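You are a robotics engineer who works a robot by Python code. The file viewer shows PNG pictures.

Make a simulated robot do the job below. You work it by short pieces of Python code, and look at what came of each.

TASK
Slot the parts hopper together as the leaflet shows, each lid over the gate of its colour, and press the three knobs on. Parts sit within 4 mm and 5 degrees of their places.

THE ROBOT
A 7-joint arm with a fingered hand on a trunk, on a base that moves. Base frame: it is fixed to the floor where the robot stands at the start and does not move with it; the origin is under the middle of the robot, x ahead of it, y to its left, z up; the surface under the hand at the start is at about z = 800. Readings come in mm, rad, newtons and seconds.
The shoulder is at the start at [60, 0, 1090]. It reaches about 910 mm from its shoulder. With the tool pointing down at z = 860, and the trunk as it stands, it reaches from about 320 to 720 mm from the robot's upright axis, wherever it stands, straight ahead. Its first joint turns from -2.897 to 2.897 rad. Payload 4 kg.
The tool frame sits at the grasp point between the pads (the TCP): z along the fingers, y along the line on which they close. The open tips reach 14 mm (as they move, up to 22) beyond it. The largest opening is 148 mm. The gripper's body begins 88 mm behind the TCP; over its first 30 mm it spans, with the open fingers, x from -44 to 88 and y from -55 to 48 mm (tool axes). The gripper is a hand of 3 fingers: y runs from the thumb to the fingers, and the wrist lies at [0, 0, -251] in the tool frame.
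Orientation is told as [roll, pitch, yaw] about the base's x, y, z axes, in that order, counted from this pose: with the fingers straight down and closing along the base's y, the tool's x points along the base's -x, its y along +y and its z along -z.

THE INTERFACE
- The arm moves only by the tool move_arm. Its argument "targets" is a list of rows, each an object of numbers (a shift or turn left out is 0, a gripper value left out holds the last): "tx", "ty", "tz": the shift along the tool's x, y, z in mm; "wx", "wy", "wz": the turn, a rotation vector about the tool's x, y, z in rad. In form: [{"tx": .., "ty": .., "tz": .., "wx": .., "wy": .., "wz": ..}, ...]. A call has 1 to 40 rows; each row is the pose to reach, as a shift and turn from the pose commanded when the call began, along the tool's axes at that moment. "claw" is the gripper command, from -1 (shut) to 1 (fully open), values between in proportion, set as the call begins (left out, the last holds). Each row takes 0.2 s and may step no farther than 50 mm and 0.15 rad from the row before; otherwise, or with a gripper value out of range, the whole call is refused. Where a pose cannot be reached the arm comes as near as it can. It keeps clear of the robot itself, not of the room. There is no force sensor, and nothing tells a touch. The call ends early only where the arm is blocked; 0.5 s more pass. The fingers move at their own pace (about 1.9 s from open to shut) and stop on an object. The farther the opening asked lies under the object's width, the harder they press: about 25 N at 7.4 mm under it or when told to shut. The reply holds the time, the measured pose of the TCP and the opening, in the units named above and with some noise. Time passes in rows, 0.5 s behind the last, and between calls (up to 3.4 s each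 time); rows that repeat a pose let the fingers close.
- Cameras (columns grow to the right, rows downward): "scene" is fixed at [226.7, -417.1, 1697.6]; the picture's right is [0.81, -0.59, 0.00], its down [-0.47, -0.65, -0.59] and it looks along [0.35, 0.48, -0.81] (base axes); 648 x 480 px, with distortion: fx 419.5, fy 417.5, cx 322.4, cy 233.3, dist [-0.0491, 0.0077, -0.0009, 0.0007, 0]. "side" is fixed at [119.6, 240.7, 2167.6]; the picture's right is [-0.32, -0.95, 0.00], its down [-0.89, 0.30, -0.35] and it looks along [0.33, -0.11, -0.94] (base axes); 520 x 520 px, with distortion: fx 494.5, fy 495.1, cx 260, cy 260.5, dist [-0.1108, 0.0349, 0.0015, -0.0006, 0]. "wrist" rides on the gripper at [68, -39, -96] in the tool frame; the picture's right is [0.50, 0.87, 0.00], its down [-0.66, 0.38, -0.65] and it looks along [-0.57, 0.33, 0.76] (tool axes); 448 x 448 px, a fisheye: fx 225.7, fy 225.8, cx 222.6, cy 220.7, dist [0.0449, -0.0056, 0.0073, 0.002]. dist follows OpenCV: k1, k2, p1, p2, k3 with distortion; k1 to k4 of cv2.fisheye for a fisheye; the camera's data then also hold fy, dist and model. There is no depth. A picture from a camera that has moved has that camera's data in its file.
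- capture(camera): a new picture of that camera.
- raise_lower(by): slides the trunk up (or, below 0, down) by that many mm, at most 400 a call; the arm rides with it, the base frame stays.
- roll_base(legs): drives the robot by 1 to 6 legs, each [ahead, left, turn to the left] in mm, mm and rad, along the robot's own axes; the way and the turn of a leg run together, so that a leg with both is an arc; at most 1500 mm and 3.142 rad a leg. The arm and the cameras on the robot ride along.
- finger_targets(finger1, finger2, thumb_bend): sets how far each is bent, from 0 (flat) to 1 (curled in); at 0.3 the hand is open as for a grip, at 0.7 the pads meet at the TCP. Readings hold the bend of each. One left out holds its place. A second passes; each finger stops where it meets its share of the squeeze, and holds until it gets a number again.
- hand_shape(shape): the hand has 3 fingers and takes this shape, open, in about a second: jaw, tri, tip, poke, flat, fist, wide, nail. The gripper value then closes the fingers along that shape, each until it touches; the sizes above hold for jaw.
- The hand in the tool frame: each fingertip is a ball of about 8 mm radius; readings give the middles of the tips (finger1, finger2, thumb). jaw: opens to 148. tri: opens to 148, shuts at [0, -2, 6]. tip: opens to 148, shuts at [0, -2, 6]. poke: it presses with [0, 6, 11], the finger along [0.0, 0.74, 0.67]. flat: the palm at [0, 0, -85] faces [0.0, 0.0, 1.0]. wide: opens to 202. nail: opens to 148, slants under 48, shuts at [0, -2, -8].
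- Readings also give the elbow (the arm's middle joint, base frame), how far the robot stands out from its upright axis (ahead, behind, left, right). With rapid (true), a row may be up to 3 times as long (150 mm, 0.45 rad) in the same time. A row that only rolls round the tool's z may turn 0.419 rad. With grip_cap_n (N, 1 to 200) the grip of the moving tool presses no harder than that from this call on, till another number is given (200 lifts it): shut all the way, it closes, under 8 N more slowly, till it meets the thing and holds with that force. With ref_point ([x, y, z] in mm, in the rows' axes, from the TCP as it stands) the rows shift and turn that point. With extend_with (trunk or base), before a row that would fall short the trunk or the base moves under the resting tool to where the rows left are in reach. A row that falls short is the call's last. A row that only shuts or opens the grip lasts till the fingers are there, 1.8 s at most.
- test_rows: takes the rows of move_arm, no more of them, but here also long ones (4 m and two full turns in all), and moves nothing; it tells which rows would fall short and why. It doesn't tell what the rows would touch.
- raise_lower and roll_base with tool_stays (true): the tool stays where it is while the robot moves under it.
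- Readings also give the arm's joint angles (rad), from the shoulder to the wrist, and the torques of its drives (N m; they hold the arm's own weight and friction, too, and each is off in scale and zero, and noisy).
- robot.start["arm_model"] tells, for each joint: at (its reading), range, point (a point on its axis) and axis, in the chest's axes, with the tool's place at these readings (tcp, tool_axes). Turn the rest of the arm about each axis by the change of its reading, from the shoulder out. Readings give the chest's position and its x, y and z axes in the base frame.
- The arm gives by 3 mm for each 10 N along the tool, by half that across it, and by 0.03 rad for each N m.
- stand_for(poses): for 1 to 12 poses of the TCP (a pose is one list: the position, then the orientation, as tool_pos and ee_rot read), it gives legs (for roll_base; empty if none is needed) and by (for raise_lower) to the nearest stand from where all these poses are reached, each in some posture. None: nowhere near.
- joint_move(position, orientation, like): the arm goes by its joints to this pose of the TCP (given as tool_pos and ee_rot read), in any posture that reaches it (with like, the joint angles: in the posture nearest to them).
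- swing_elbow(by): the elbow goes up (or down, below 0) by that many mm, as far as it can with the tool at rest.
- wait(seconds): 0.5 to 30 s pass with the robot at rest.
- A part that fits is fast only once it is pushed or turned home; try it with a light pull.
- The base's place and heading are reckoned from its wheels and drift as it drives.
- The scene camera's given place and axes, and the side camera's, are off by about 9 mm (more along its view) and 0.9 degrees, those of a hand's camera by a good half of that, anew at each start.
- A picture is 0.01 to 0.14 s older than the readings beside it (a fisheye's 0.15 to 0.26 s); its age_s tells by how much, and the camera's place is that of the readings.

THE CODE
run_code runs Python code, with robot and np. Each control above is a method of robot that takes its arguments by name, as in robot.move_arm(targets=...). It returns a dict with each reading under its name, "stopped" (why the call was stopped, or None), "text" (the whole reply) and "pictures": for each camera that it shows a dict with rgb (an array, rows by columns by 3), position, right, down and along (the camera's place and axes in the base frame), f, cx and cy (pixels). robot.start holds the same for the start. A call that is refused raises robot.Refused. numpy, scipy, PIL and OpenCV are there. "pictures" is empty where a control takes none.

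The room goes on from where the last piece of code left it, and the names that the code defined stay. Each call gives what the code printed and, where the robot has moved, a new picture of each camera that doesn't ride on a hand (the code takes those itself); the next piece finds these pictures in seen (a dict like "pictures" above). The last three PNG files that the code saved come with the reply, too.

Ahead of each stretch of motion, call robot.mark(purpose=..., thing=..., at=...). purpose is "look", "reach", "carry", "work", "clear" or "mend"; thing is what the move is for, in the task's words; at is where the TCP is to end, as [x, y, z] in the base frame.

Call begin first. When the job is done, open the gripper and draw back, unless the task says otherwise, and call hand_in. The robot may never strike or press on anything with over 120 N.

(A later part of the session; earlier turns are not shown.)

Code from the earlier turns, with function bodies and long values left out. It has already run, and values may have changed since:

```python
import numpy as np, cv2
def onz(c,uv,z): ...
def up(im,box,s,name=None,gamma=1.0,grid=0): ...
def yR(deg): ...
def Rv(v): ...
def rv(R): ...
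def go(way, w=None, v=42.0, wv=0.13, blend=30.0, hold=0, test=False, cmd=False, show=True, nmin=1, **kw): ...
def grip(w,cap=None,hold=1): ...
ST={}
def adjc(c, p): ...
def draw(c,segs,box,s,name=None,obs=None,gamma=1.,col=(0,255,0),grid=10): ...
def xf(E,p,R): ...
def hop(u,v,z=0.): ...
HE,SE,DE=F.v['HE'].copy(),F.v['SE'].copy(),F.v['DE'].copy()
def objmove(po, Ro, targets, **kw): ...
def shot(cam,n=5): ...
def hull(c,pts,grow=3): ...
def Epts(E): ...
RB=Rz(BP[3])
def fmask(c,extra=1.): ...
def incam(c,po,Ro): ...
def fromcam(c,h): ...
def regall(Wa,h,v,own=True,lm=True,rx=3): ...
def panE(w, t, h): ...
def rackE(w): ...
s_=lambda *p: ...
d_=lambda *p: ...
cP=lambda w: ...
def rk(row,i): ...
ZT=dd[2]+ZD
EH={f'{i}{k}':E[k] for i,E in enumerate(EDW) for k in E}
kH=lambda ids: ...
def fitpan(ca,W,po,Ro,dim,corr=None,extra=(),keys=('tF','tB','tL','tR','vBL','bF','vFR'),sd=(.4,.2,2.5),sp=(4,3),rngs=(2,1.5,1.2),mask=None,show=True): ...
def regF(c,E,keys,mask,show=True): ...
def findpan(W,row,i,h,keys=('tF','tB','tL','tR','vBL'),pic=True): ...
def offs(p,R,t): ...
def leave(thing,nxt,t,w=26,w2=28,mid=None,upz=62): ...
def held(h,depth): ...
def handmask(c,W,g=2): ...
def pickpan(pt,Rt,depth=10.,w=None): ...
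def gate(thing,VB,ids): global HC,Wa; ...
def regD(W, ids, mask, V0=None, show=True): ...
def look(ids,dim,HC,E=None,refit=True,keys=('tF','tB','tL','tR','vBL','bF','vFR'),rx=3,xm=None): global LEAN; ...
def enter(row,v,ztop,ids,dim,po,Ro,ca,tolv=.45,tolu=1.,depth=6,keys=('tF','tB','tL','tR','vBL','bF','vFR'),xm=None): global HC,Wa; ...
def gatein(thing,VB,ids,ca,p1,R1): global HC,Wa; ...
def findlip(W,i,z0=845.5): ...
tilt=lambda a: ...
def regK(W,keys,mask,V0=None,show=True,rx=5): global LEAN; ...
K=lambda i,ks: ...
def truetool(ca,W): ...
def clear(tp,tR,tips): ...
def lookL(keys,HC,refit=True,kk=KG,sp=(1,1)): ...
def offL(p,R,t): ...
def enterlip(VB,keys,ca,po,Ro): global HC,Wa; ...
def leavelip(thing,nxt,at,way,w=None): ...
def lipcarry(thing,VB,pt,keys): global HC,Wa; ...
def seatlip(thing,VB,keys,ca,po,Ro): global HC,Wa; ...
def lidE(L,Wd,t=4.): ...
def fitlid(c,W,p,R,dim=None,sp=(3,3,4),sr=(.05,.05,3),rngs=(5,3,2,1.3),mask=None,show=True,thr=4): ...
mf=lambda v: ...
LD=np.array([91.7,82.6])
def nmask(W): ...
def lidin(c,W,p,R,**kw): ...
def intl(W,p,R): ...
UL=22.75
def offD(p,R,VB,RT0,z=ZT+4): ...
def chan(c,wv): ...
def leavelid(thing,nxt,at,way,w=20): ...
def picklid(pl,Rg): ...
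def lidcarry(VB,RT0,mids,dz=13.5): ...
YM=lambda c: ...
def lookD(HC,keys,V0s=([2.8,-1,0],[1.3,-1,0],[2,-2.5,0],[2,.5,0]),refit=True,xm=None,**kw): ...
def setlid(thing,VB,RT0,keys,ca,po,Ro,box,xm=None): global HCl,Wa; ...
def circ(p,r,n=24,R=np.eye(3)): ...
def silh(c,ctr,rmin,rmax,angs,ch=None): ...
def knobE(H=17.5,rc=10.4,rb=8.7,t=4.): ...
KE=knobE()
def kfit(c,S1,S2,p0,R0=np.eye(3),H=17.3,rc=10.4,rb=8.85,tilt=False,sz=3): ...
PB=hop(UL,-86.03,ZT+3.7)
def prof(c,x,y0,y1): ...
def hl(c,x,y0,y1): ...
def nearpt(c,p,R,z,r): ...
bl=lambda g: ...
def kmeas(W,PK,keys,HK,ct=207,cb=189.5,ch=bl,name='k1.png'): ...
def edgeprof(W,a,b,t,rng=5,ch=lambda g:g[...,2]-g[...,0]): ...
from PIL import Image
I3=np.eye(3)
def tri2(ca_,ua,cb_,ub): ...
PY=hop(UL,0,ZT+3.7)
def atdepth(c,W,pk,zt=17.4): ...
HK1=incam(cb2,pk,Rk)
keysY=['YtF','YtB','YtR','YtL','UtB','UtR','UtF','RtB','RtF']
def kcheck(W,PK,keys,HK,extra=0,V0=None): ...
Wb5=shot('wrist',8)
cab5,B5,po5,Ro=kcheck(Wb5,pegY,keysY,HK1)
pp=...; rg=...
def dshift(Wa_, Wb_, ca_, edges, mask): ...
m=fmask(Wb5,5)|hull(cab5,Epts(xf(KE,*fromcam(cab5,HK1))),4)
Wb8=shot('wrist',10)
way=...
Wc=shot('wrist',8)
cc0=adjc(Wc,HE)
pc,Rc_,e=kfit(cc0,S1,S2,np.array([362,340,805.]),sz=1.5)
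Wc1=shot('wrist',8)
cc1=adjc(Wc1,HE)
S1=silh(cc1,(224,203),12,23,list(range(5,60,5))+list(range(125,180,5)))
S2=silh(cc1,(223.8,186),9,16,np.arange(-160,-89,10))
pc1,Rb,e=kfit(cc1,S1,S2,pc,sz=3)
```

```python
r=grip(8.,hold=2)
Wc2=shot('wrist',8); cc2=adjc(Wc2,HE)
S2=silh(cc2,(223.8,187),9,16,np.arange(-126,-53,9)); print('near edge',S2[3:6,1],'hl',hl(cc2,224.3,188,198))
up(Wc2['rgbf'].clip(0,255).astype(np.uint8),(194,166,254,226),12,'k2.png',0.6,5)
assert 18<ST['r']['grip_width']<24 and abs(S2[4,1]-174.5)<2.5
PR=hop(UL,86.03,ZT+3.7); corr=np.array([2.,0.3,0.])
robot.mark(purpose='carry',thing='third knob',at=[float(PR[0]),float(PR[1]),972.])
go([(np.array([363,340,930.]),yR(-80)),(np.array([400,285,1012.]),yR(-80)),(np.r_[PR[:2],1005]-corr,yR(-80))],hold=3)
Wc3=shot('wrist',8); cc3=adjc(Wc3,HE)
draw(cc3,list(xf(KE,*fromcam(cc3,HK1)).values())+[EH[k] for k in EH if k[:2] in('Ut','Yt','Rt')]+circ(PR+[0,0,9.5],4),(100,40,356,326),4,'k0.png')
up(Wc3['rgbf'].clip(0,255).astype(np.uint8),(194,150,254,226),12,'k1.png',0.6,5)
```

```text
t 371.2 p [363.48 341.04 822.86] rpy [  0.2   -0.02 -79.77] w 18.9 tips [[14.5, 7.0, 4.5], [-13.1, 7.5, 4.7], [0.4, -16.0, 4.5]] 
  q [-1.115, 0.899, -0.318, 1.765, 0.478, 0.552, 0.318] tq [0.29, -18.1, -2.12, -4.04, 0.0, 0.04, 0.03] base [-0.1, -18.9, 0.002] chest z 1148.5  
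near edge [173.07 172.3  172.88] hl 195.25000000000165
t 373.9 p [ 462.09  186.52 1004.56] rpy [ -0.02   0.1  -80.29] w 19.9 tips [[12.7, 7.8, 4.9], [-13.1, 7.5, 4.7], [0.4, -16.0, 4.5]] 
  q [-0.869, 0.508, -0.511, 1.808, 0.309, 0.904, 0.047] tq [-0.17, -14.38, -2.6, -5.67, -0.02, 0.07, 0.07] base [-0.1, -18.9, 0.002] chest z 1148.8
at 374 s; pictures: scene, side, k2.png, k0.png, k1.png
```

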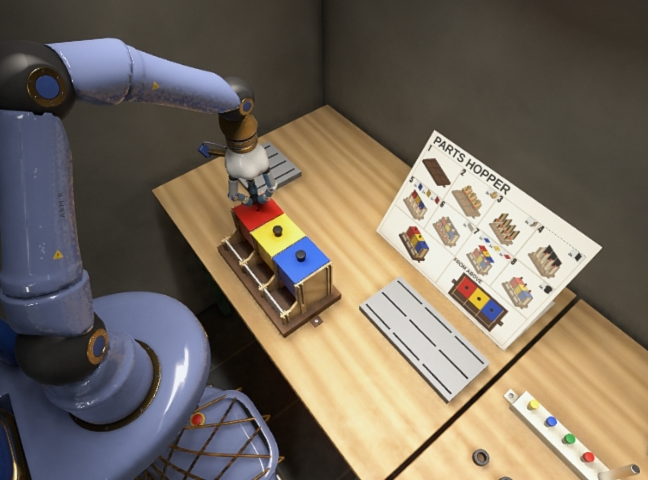

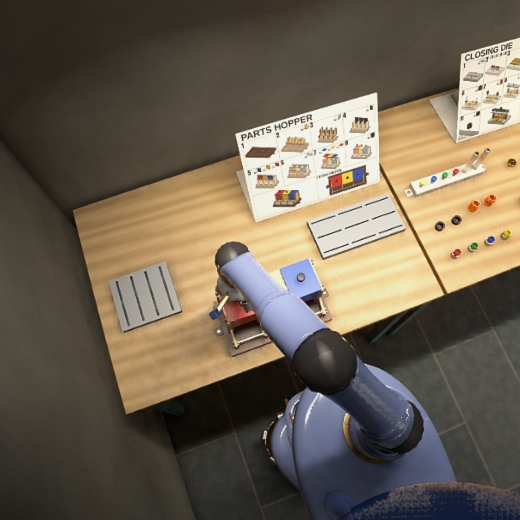

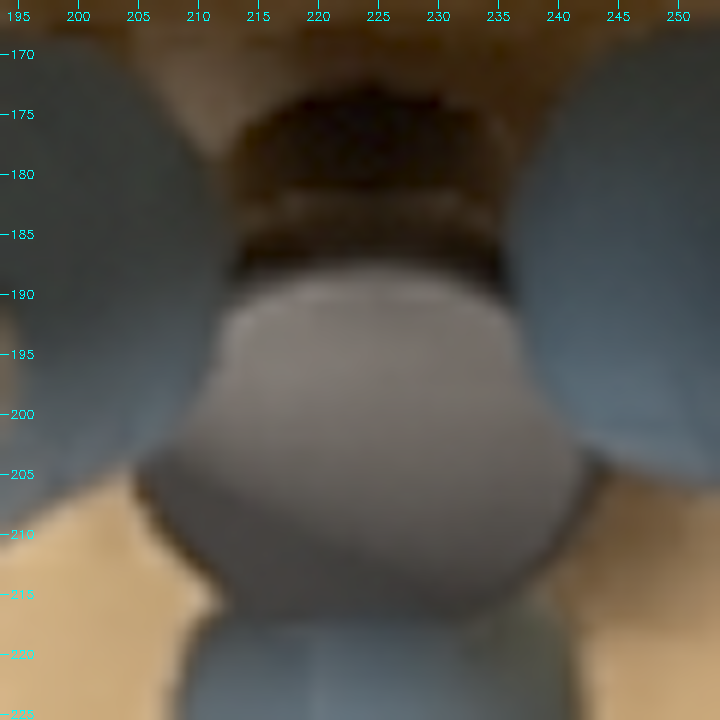

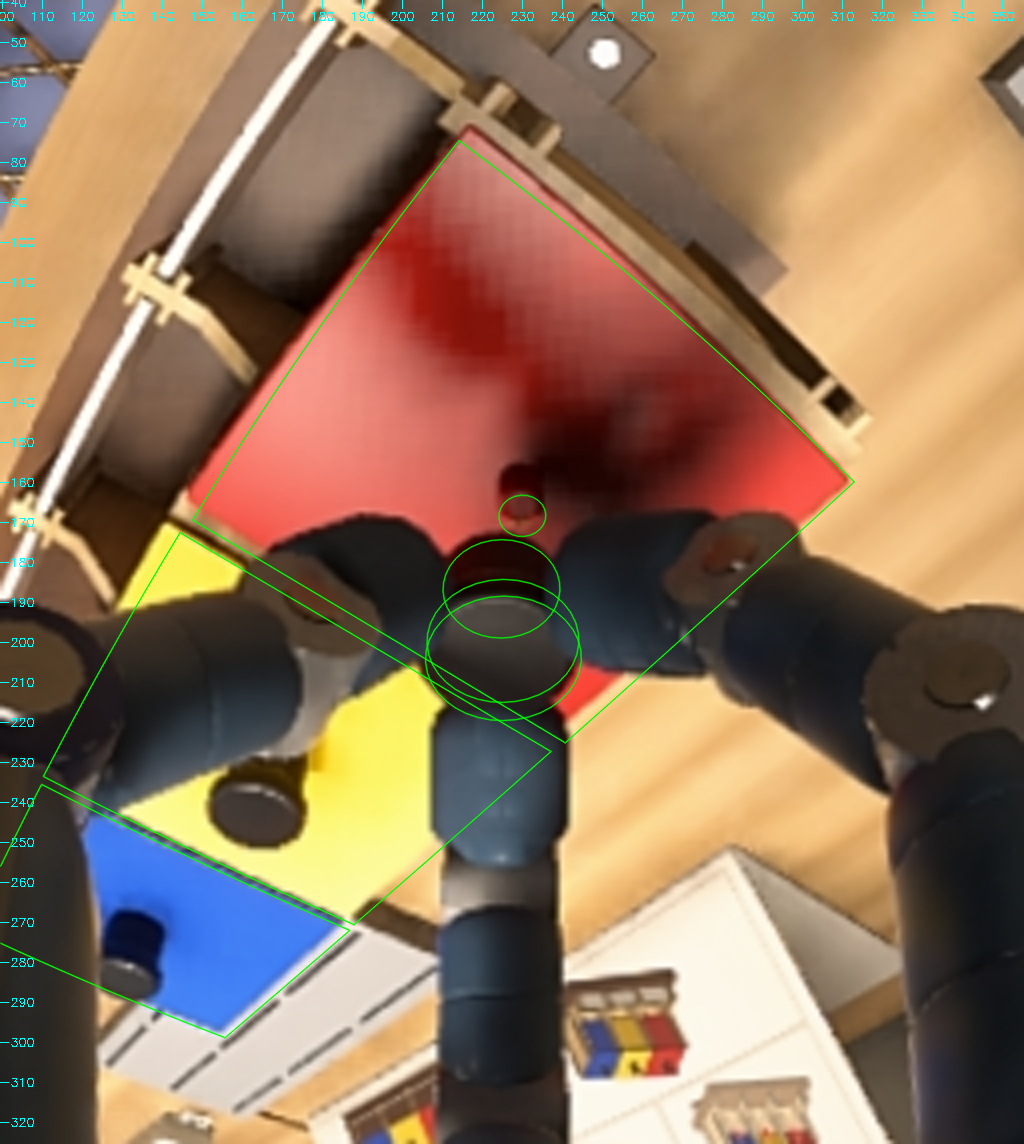

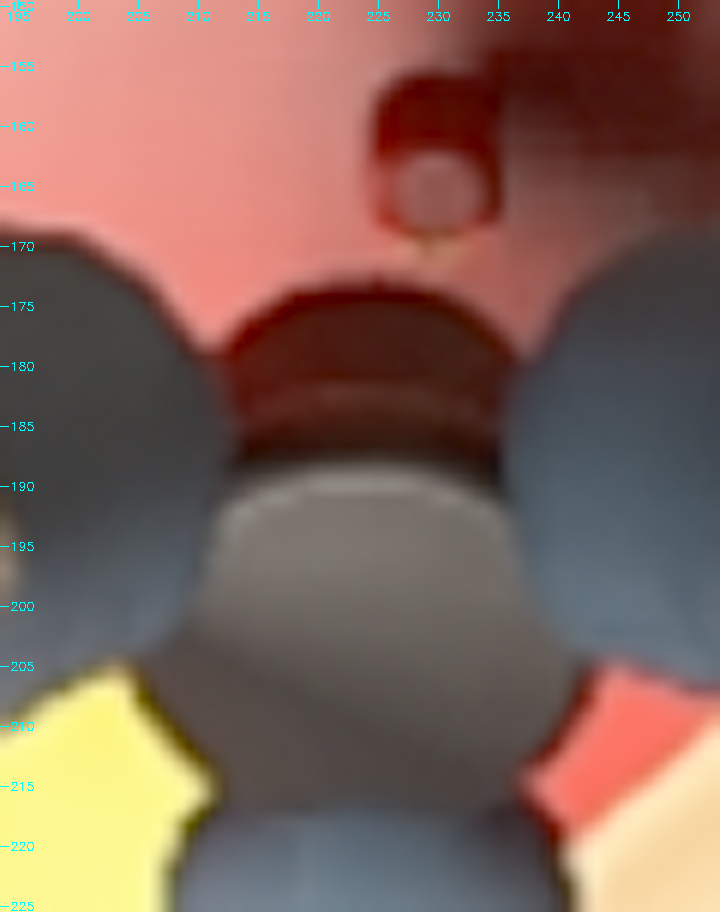

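```python
rr=lambda g:g[...,0]
S1=silh(cc3,(224,202),14,23,list(range(15,40,5))+list(range(140,170,5)),rr); S2=silh(cc3,(224,185.5),9,16,np.arange(-144,-44,9),rr)
pk,Rk,e=kfit(cc3,S1,S2,fromcam(cc3,HK1)[0],tilt=False,sz=2); print(e,'in tool',Wc3['tR'].T@(pk-Wc3['tp']),'hl',hl(cc3,224,186,193),nearpt(cc3,pk,Rk,17.3,10.4)[0])
pk=atdepth(cc3,Wc3,pk,17.9); print('in tool',Wc3['tR'].T@(pk-Wc3['tp'])); HK2=incam(cc3,pk,Rk)
m=fmask(Wc3,2)|hull(cc3,Epts(xf(KE,pk,Rk)),3)|hull(cc3,Epts(xf(KE,PB,I3)),3)|hull(cc3,Epts(xf(KE,PY,I3)),3)
keysR=['YtF','YtB','YtR','UtB','UtR','0topL','0eTopF','0lowL','0lowR','0slopeL','0slopeR','1lowL','1lowR','1slopeL','1slopeR','BoF','BoL']
cac,B=regK(Wc3,keysR,m); print(cac['position']-cc3['position'])
B.pic([0],(90,0,380,310),3,'k0.png')
plr,Rlr,G=fitlid(cac,Wc3,PR+[0,.7,0],RB@Rv([0,0,-.02]),sp=(2,2,.2),sr=(.004,.004,.03),rngs=(2,1.5,1.2),mask=m); print(RB.T@(plr-PR),np.degrees(rv(RB.T@Rlr)))
G.pic([0],(130,50,330,240),5,'k2.png')
draw(cac,list(xf(KE,*fromcam(cac,HK2)).values())+circ(plr+[0,0,9],3.8)+circ(plr,3.8),(194,146,254,226),12,'k1.png',gamma=.7)
```

```text
0.1961208620359939 in tool [ 0.88 -0.74 15.59] hl 189.9500000000009 [224.27 186.97]
in tool [-0.38  0.03 17.9 ]
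V [ 2.415 -0.169 -0.001 -0.003  0.004  0.002] +- [0.237 0.281 0.134 0.002 0.001 0.001]
L [ 0.32  -0.053 -0.    -0.   ] +- [0.092 0.142 0.3   0.3  ]
U [ 0.032 -0.018  0.     0.   ] +- [0.188 0.221 0.25  0.25 ]
rms [(243, 0.15)]
[ 2.68  0.06 -0.  ]
P [ 0.854  0.543 -0.012  0.    -0.    -0.028] +- [0.054 0.057 0.141 0.004 0.004 0.029]
rms [(88, 0.45)]
[ 0.88  1.23 -0.01] [ 0.   -0.   -1.17]
at 374 s; pictures: k0.png, k2.png, k1.png
```

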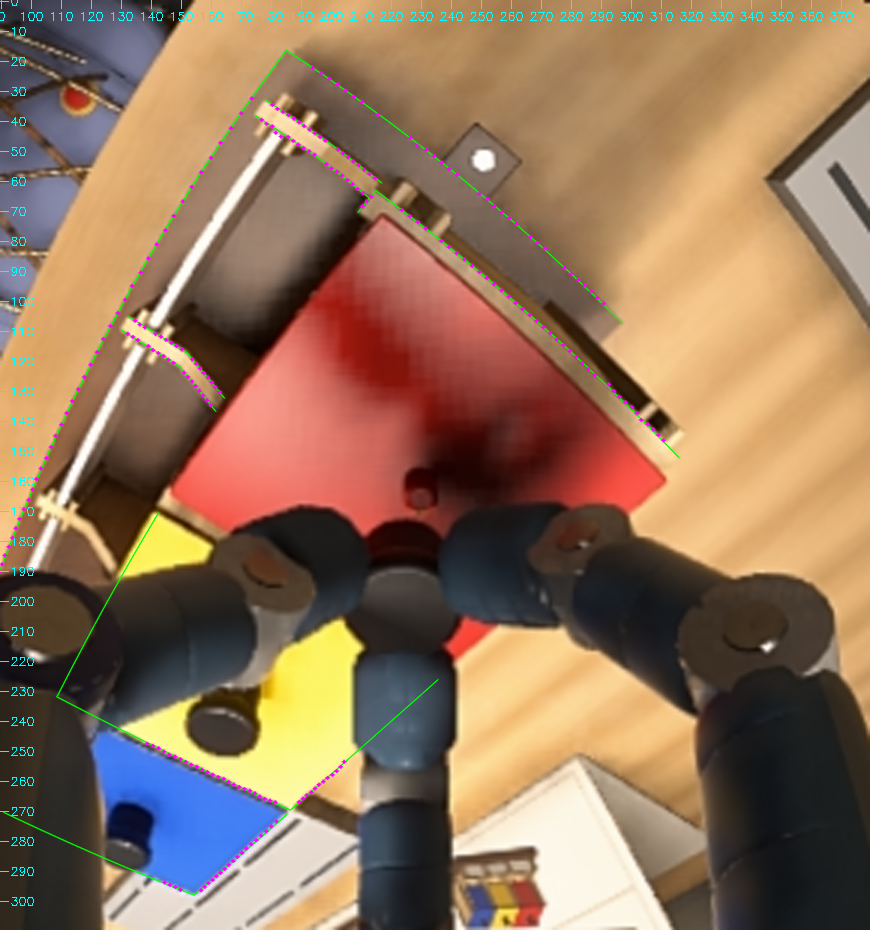

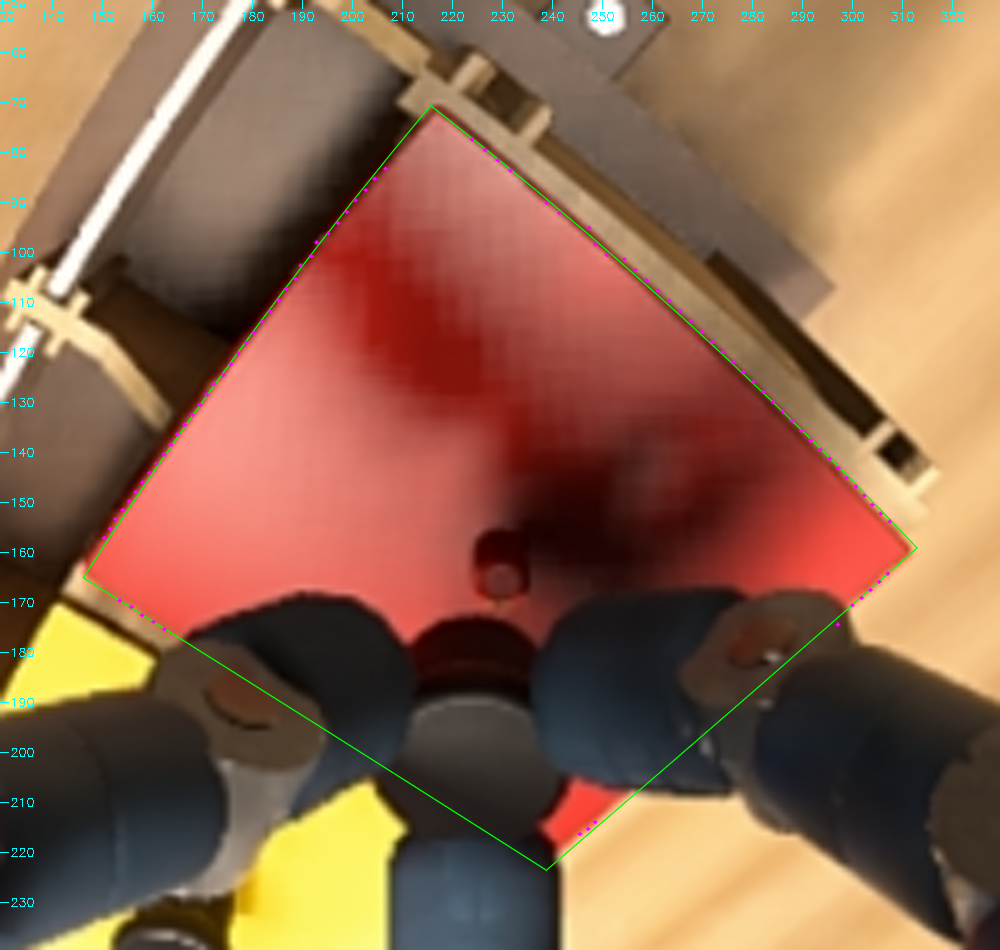

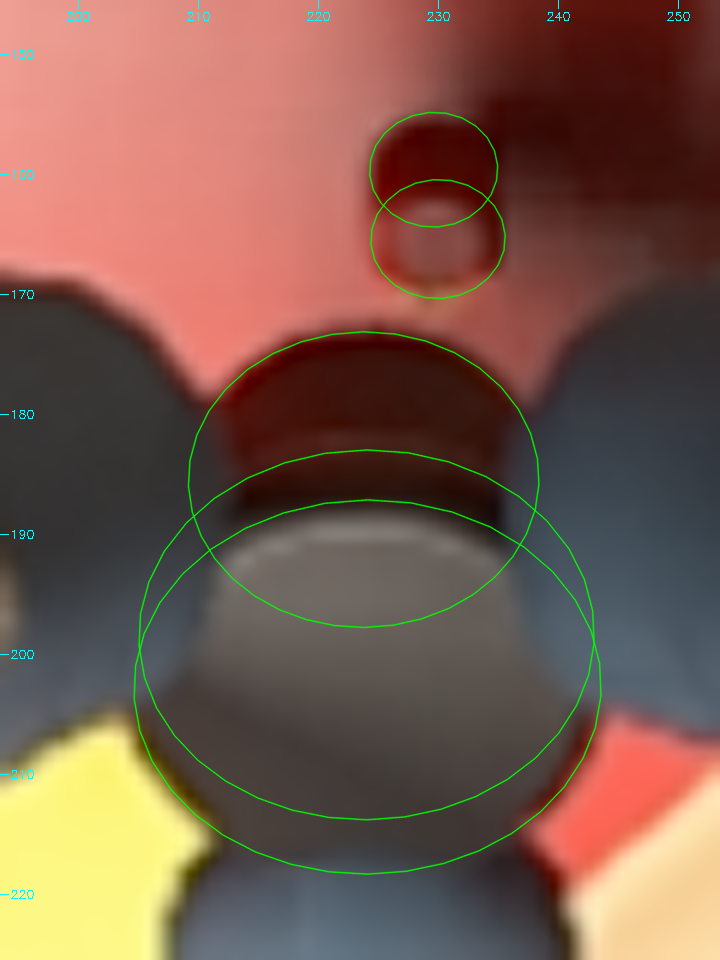

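```python
pegR=onz(cac,(229.6,159.8),PR[2]).ravel(); print('peg',pegR-PR)
for k,e in xf(lidE(*LD),pegR,Rlr).items():
    if k[0]=='t': EH['R'+k]=e
po,Ro=fromcam(cac,HK2); print('knob',po-pegR,np.degrees(rv(Ro)))
objmove(po,Ro,[(pegR+[0,0,12.5],Ro)],v=20,hold=3)
Wc4=shot('wrist',8); cc4=adjc(Wc4,HE)
ex=lambda c:hull(c,Epts(xf(KE,PB,I3)),5)|hull(c,Epts(xf(KE,PY,I3)),5)
keysR2=keysR+['RtB']
cac4,B4,po,Ro=kcheck(Wc4,pegR,keysR2,HK2,ex(cc4),V0=B.v['V'])
```

```text
peg [0.88 1.17 0.  ]
knob [-2.43 -3.79 32.64] [-0.16  0.18  0.12]
t 375.0 p [464.71 191.02 985.48] rpy [  0.01   0.02 -80.25] w 19.9 tips [[12.7, 7.8, 4.9], [-13.1, 7.5, 4.7], [0.4, -16.0, 4.5]] 
  q [-0.855, 0.552, -0.49, 1.808, 0.332, 0.864, 0.037] tq [0.16, -15.13, -2.17, -5.21, -0.02, 0.0, 0.0] base [-0.1, -18.9, 0.002] chest z 1148.8  
cam corr [ 3.38 -2.26  0.42] 
knob [467.42 188.79 967.49] off [ 0.47 -0.96 13.47] [ 0.18  0.27 -0.03]
at 375 s; pictures: scene, side, k0.png, k1.png
```

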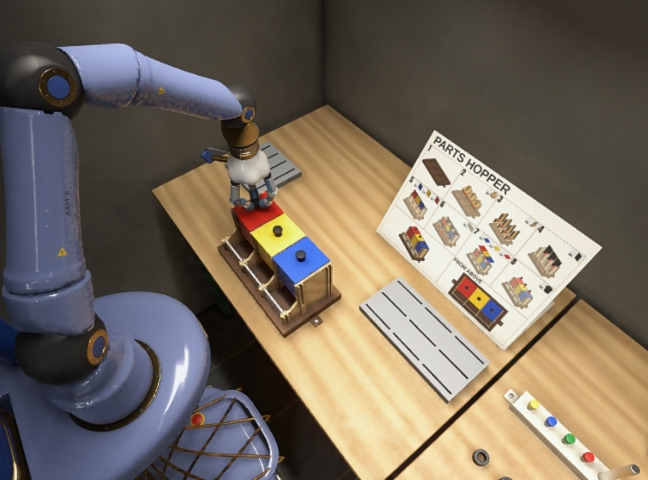

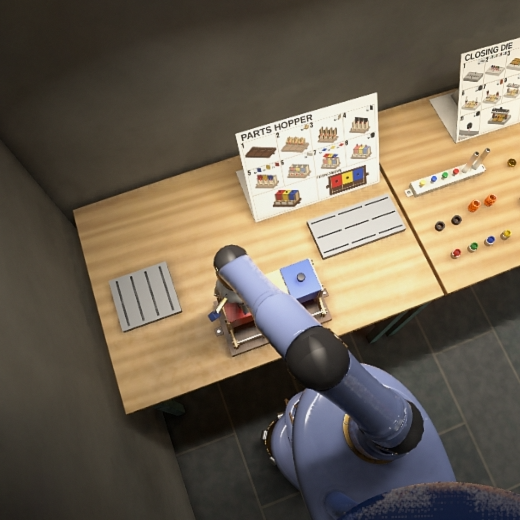

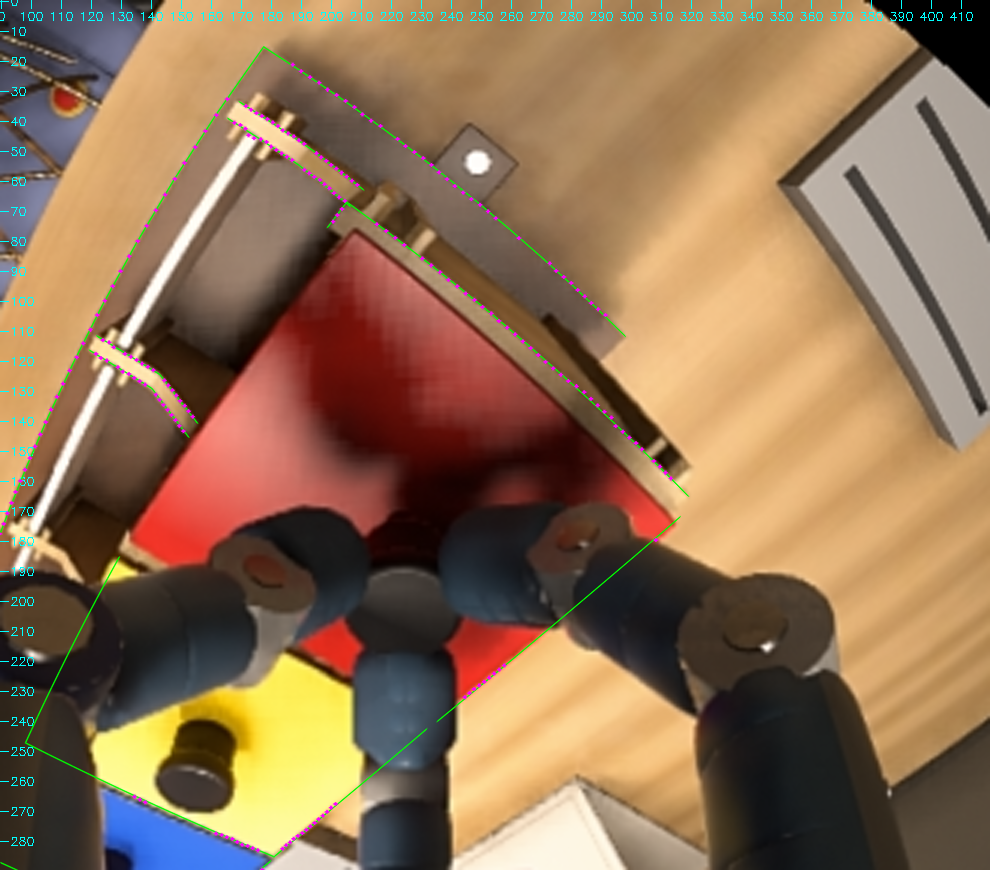

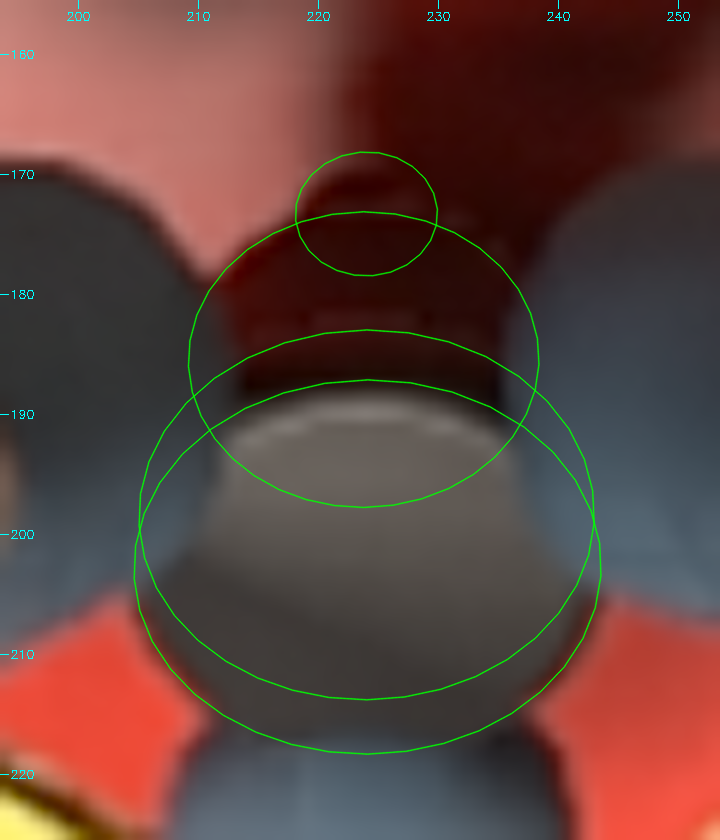

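```python
robot.mark(purpose='work',thing='third knob',at=[float(pegR[0]),float(pegR[1]),970.])
tq0=ST['r']['joint torques']; po=po+[-.25,.45,-.4]
objmove(po,Ro,[(pegR+[0,0,11.],Ro),(pegR+[0,0,1.5],Ro)],v=3,blend=0,hold=2)
Wc5=shot('wrist',8); cac5,B5,po5,Ro=kcheck(Wc5,pegR,keysR2,HK2,ex(adjc(Wc5,HE)),V0=B4.v['V'])
dt=np.array(ST['r']['joint torques'])-tq0; print('dtq',dt)
if (po5-pegR)[2]<4.5 and dt[1]<4:
    objmove(po5,Ro,[(po5+[0,0,-13.5],Ro)],v=3,blend=0,hold=2)
    Wc6=shot('wrist',8); print('dtq',np.array(ST['r']['joint torques'])-tq0)
    cac6,B6,po6,_=kcheck(Wc6,pegR,keysR2,HK2,ex(adjc(Wc6,HE)),V0=B5.v['V'])
    draw(cac6,list(xf(KE,pegR,I3).values()),(194,166,254,230),14,'k1.png',gamma=.6)
```

```text
t 376.7 p [465.18 191.18 972.32] rpy [ -0.08   0.1  -80.21] w 19.9 tips [[12.7, 7.8, 4.9], [-13.1, 7.5, 4.7], [0.4, -16.0, 4.5]] 
  q [-0.871, 0.579, -0.51, 1.817, 0.368, 0.84, 0.01] tq [0.11, -15.28, -2.54, -5.2, 0.02, 0.05, 0.05] base [-0.1, -18.9, 0.002] chest z 1150.0  
cam corr [ 2.91 -1.53  2.05] 
knob [467.41 189.73 955.96] off [ 0.46 -0.01  1.93] [0.27 0.36 0.02]
dtq [-0.05 -0.15 -0.37  0.01  0.04  0.05  0.05]
t 378.6 p [466.14 190.83 968.82] rpy [  0.12   0.14 -80.28] w 23.8 tips [[12.3, 7.9, 4.3], [-12.8, 6.9, 3.7], [0.4, -16.2, 4.3]] 
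  q [-0.862, 0.59, -0.501, 1.817, 0.374, 0.827, 0.005] tq [0.03, -3.75, 0.38, 0.91, 0.04, -0.09, 0.0] base [-0.1, -18.9, 0.002] chest z 1149.9  
dtq [-0.13 11.38  2.55  6.12  0.06 -0.09  0.  ]
cam corr [ 2.12 -2.01  1.66] 
knob [467.87 189.23 952.02] off [ 0.92 -0.51 -2.01] [0.47 0.08 0.01]
at 379 s; pictures: scene, side, k0.png, k1.png
```

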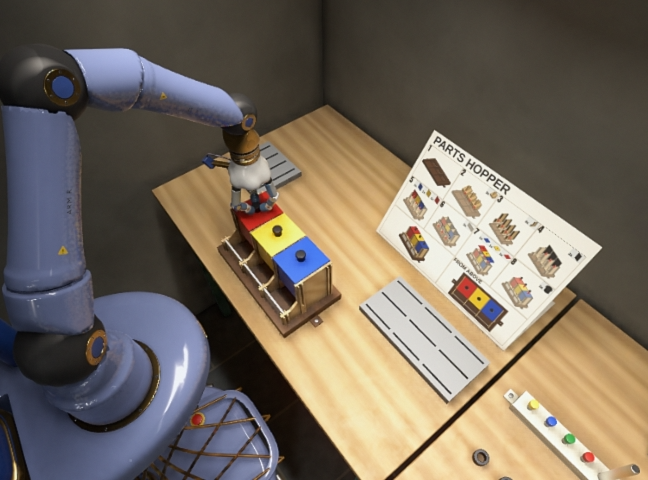

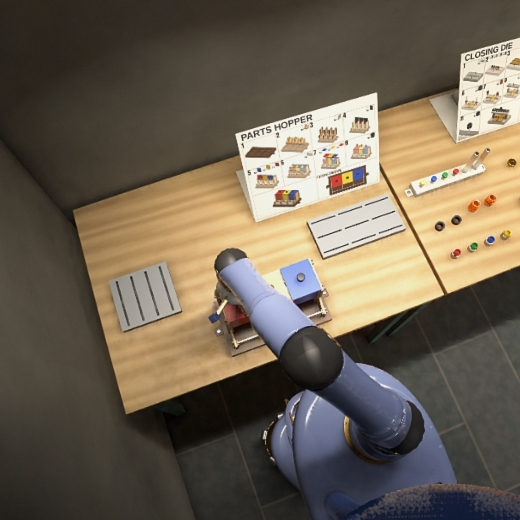

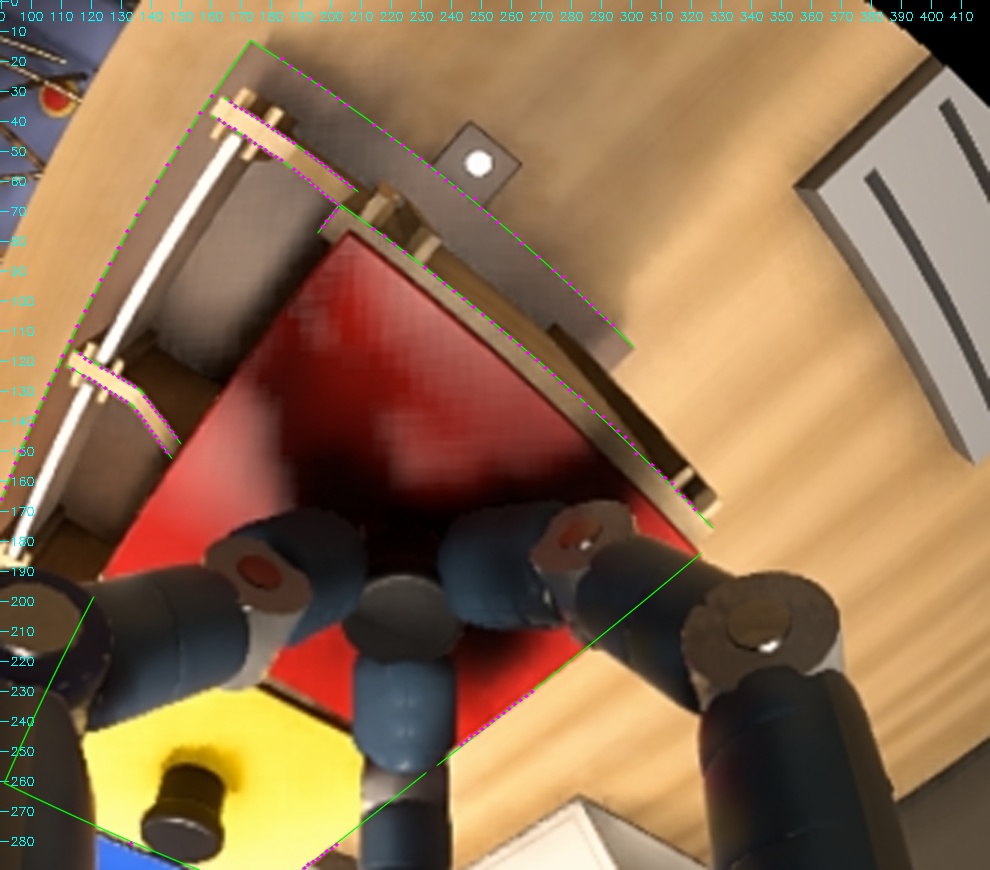

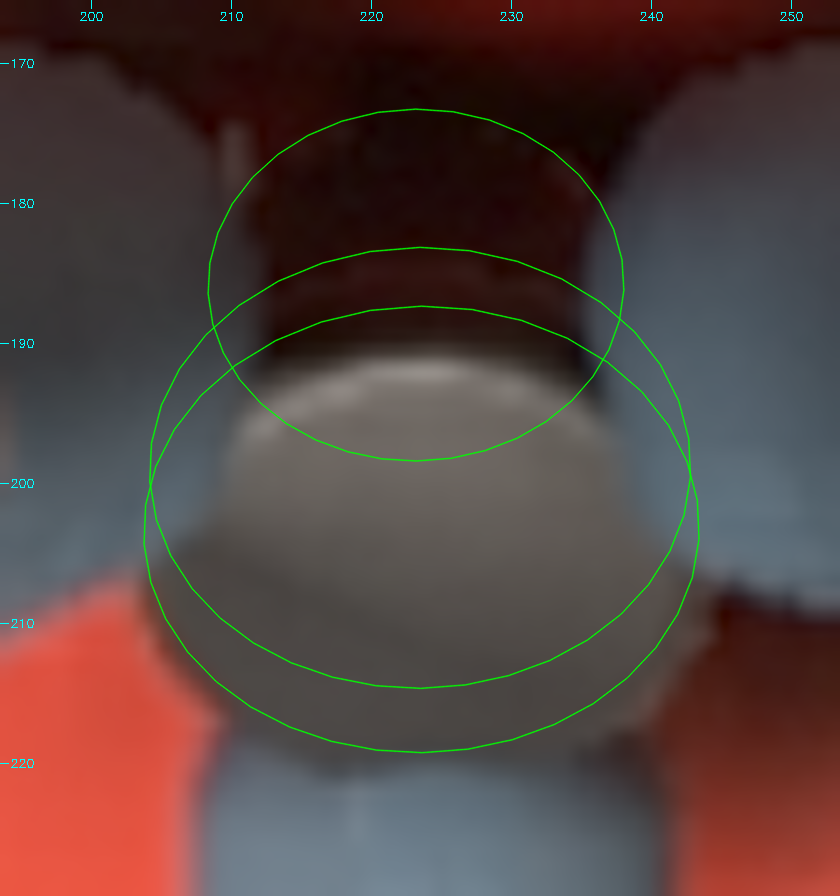

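```python
objmove(po6,I3,[(po6+[0,0,15.],I3)],v=6,blend=0,hold=3)
Wc7=shot('wrist',10)
m=fmask(Wc5,5)|hull(cac5,Epts(xf(KE,*fromcam(cac5,HK2))),4)|ex(cac5)
oth=[EH[k] for k in('YtB','YtR','0topL','0lowL','0lowR','0slopeL','1lowL','1slopeL','BoF','BoL')]; red=[EH[k] for k in('RtF','RtB','RtL','RtR')]
for W in(Wc6,Wc7): print('others',dshift(Wc5,W,cac5,oth,m),'red',dshift(Wc5,W,cac5,red,m))
for W in(Wc5,Wc6,Wc7): print('hl',round(hl(adjc(W,HE),223.8,186,196),2))
ims=[cv2.resize(W['rgbf'][55:115,175:245].clip(0,255).astype(np.uint8),None,fx=7,fy=7,interpolation=cv2.INTER_CUBIC) for W in(Wc5,Wc7)]
ims2=[cv2.resize(W['rgbf'][205:265,165:235].clip(0,255).astype(np.uint8),None,fx=7,fy=7,interpolation=cv2.INTER_CUBIC) for W in(Wc5,Wc7)]
Image.fromarray(np.vstack([np.hstack(ims),np.hstack(ims2)])).save('k0.png')
```

```text
t 380.3 p [464.09 190.76 973.24] rpy [ -0.09   0.08 -80.29] w 22.8 tips [[12.6, 6.8, 4.8], [-12.8, 6.9, 3.7], [-0.7, -17.6, 3.5]] 
  q [-0.867, 0.576, -0.504, 1.817, 0.363, 0.841, 0.014] tq [0.35, -15.0, -2.54, -5.43, -0.03, 0.06, 0.04] base [-0.1, -18.9, 0.002] chest z 1151.1  
others (array([-1.01,  0.3 ,  4.66]), 167, np.float64(0.69)) red (array([-0.57,  0.55,  4.08]), 58, np.float64(0.24))
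others (array([ 0.13, -0.51, -1.43]), 176, np.float64(0.32)) red (array([-0.54,  0.59,  3.13]), 55, np.float64(0.53))
hl 189.95
hl 192.15
hl 189.95
at 380 s; pictures: scene, side, k0.png
```

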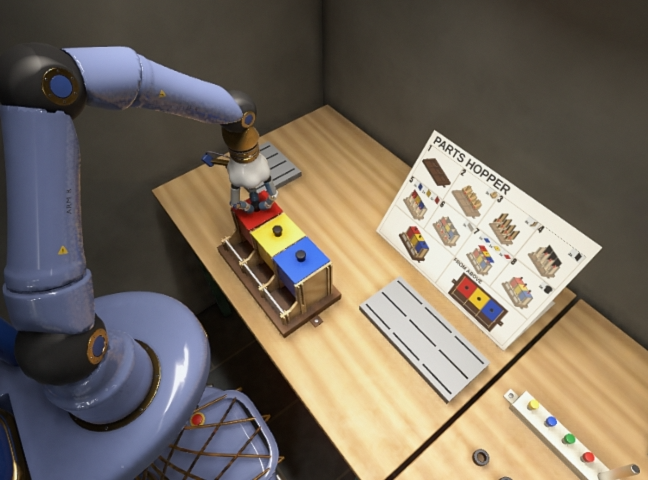

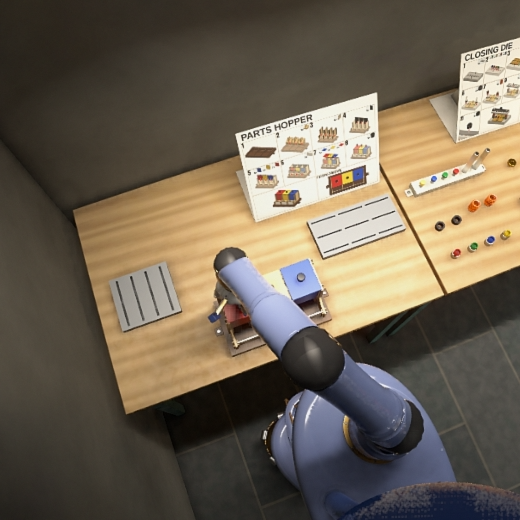

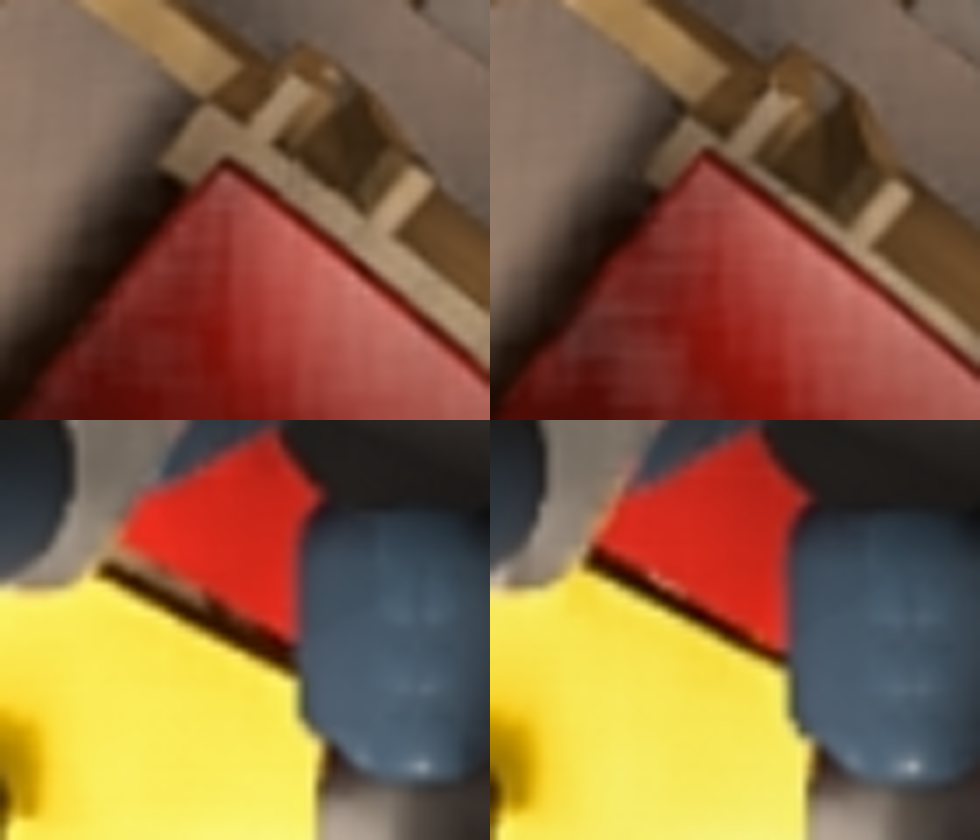

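```python
c=adjc(Wc7,HE); m7=fmask(Wc7,2)|ex(c)|hull(c,Epts(xf(KE,*fromcam(c,HK2))),4)
cac7,B7=regK(Wc7,['YtB','YtR','0topL','0eTopF','0lowL','0lowR','0slopeL','0slopeR','1lowL','1lowR','1slopeL','1slopeR','BoF','BoL'],m7,V0=B5.v['V'])
B7.pic([0],(90,0,420,290),3,'k0.png')
pl7,Rl7,G=fitlid(cac7,Wc7,pegR+[0,0,3.2],Rlr,sp=(1.5,1.5,1.5),sr=(.02,.02,.02),rngs=(1.5,1.2,1.2),mask=m7); print(RB.T@(pl7-PR),np.degrees(rv(RB.T@Rl7)))
G.pic([0],(110,50,340,270),4,'k2.png')
po7,_=fromcam(cac7,HK2); print('knob',RB.T@(po7-PR))
```

```text
V [ 2.704 -0.194  1.267  0.002  0.003  0.001] +- [0.215 0.348 0.198 0.002 0.001 0.001]
L [-0.072 -0.283 -0.     0.   ] +- [0.138 0.172 0.3   0.3  ]
U [ 0.229 -0.13   0.     0.   ] +- [0.19  0.206 0.25  0.25 ]
rms [(217, 0.16)]
P [-1.013  1.13   0.5   -0.     0.001 -0.004] +- [0.043 0.046 0.114 0.02  0.02  0.019]
rms [(87, 0.29)]
[-0.08  2.3   3.7 ] [-0.    0.   -1.18]
knob [0.76 1.66 2.58]
at 380 s; pictures: k0.png, k2.png
```

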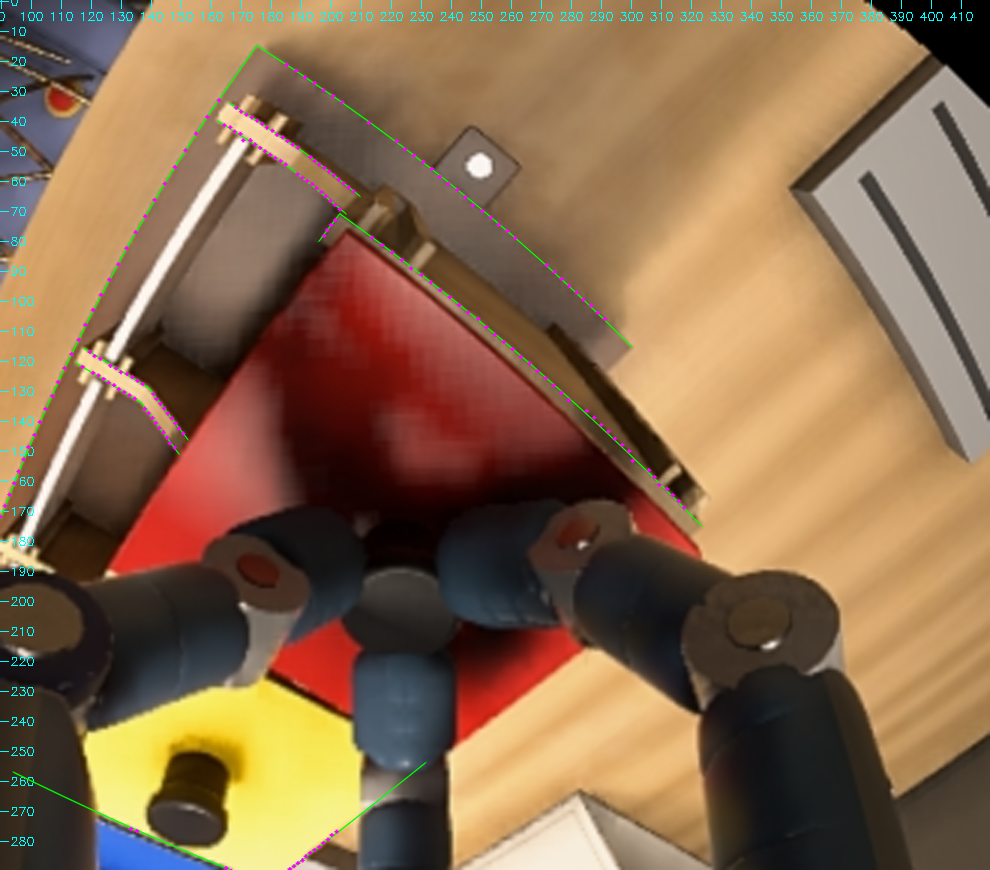

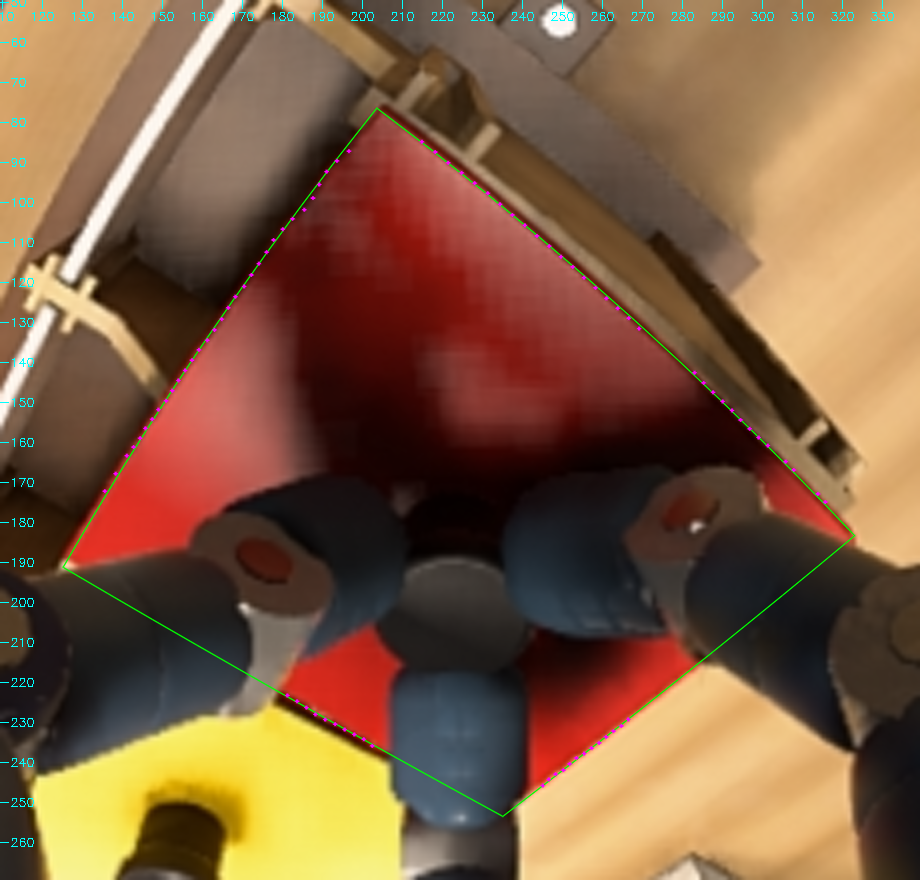

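```python
p0=PR+RB@[0.4,1.8,3.2]; R0=RB@Rv([0,0,np.radians(-1.2)])
objmove(p0,R0,[(PR+[0,0,1.5],RB),(PR+[0,0,-3.5],RB)],v=3,blend=0,hold=1)
robot.mark(purpose='clear',thing='third knob',at=[464.,189.,1060.])
objmove(PR,I3,[(PR+[0,0,2.5],I3)],v=3,blend=0,hold=2,w=40.)
Wc8=shot('wrist',10)
c=adjc(Wc8,HE); m8=fmask(Wc8,2)|ex(c)|hull(c,Epts(xf(KE,*fromcam(c,HK2))),4)
cac8,B8=regK(Wc8,['YtB','YtR','0topL','0eTopF','0lowL','0lowR','0slopeL','0slopeR','1lowL','1lowR','1slopeL','1slopeR','BoF','BoL'],m8,V0=B7.v['V'])
B8.pic([0],(90,0,420,290),3,'k0.png')
pl8,Rl8,G=fitlid(cac8,Wc8,PR,RB,sp=(1.5,1.5,.5),sr=(.01,.01,.02),rngs=(1.8,1.2,1.2),mask=m8); print(RB.T@(pl8-PR),np.degrees(rv(RB.T@Rl8)))
G.pic([0],(110,50,340,270),4,'k2.png')
draw(cac8,list(xf(KE,pl8,I3).values()),(194,166,254,230),14,'k1.png',gamma=.5)
```

```text
t 381.6 p [464.91 189.29 970.94] rpy [  0.02   0.06 -79.01] w 22.8 tips [[12.6, 6.8, 4.8], [-12.8, 6.9, 3.7], [-0.5, -16.3, 3.4]] 
  q [-0.857, 0.579, -0.496, 1.822, 0.363, 0.831, -0.012] tq [0.17, -13.01, -1.9, -4.39, 0.03, -0.03, -0.02] base [-0.1, -18.9, 0.002] chest z 1151.2  
t 382.7 p [464.9  189.45 970.66] rpy [  0.02   0.04 -79.03] w 40.3 tips [[22.5, 12.4, 4.6], [-22.1, 12.9, 4.8], [0.4, -26.0, 5.1]] 
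  q [-0.857, 0.579, -0.496, 1.824, 0.361, 0.829, -0.012] tq [0.08, -15.01, -2.17, -5.12, 0.04, 0.04, 0.03] base [-0.1, -18.9, 0.002] chest z 1151.1  
V [ 1.828 -0.909 -0.166  0.     0.006  0.001] +- [0.206 0.334 0.177 0.002 0.001 0.001]
L [ 0.015 -0.202  0.     0.   ] +- [0.134 0.169 0.3   0.3  ]
U [ 0.178 -0.14   0.     0.   ] +- [0.188 0.207 0.25  0.25 ]
rms [(216, 0.16)]
P [-0.669  0.528 -0.35  -0.     0.    -0.015] +- [0.044 0.041 0.11  0.01  0.01  0.019]
rms [(95, 0.26)]
[-0.67  0.53 -0.35] [-0.    0.   -0.01]
at 383 s; pictures: scene, side, k0.png, k2.png, k1.png
```

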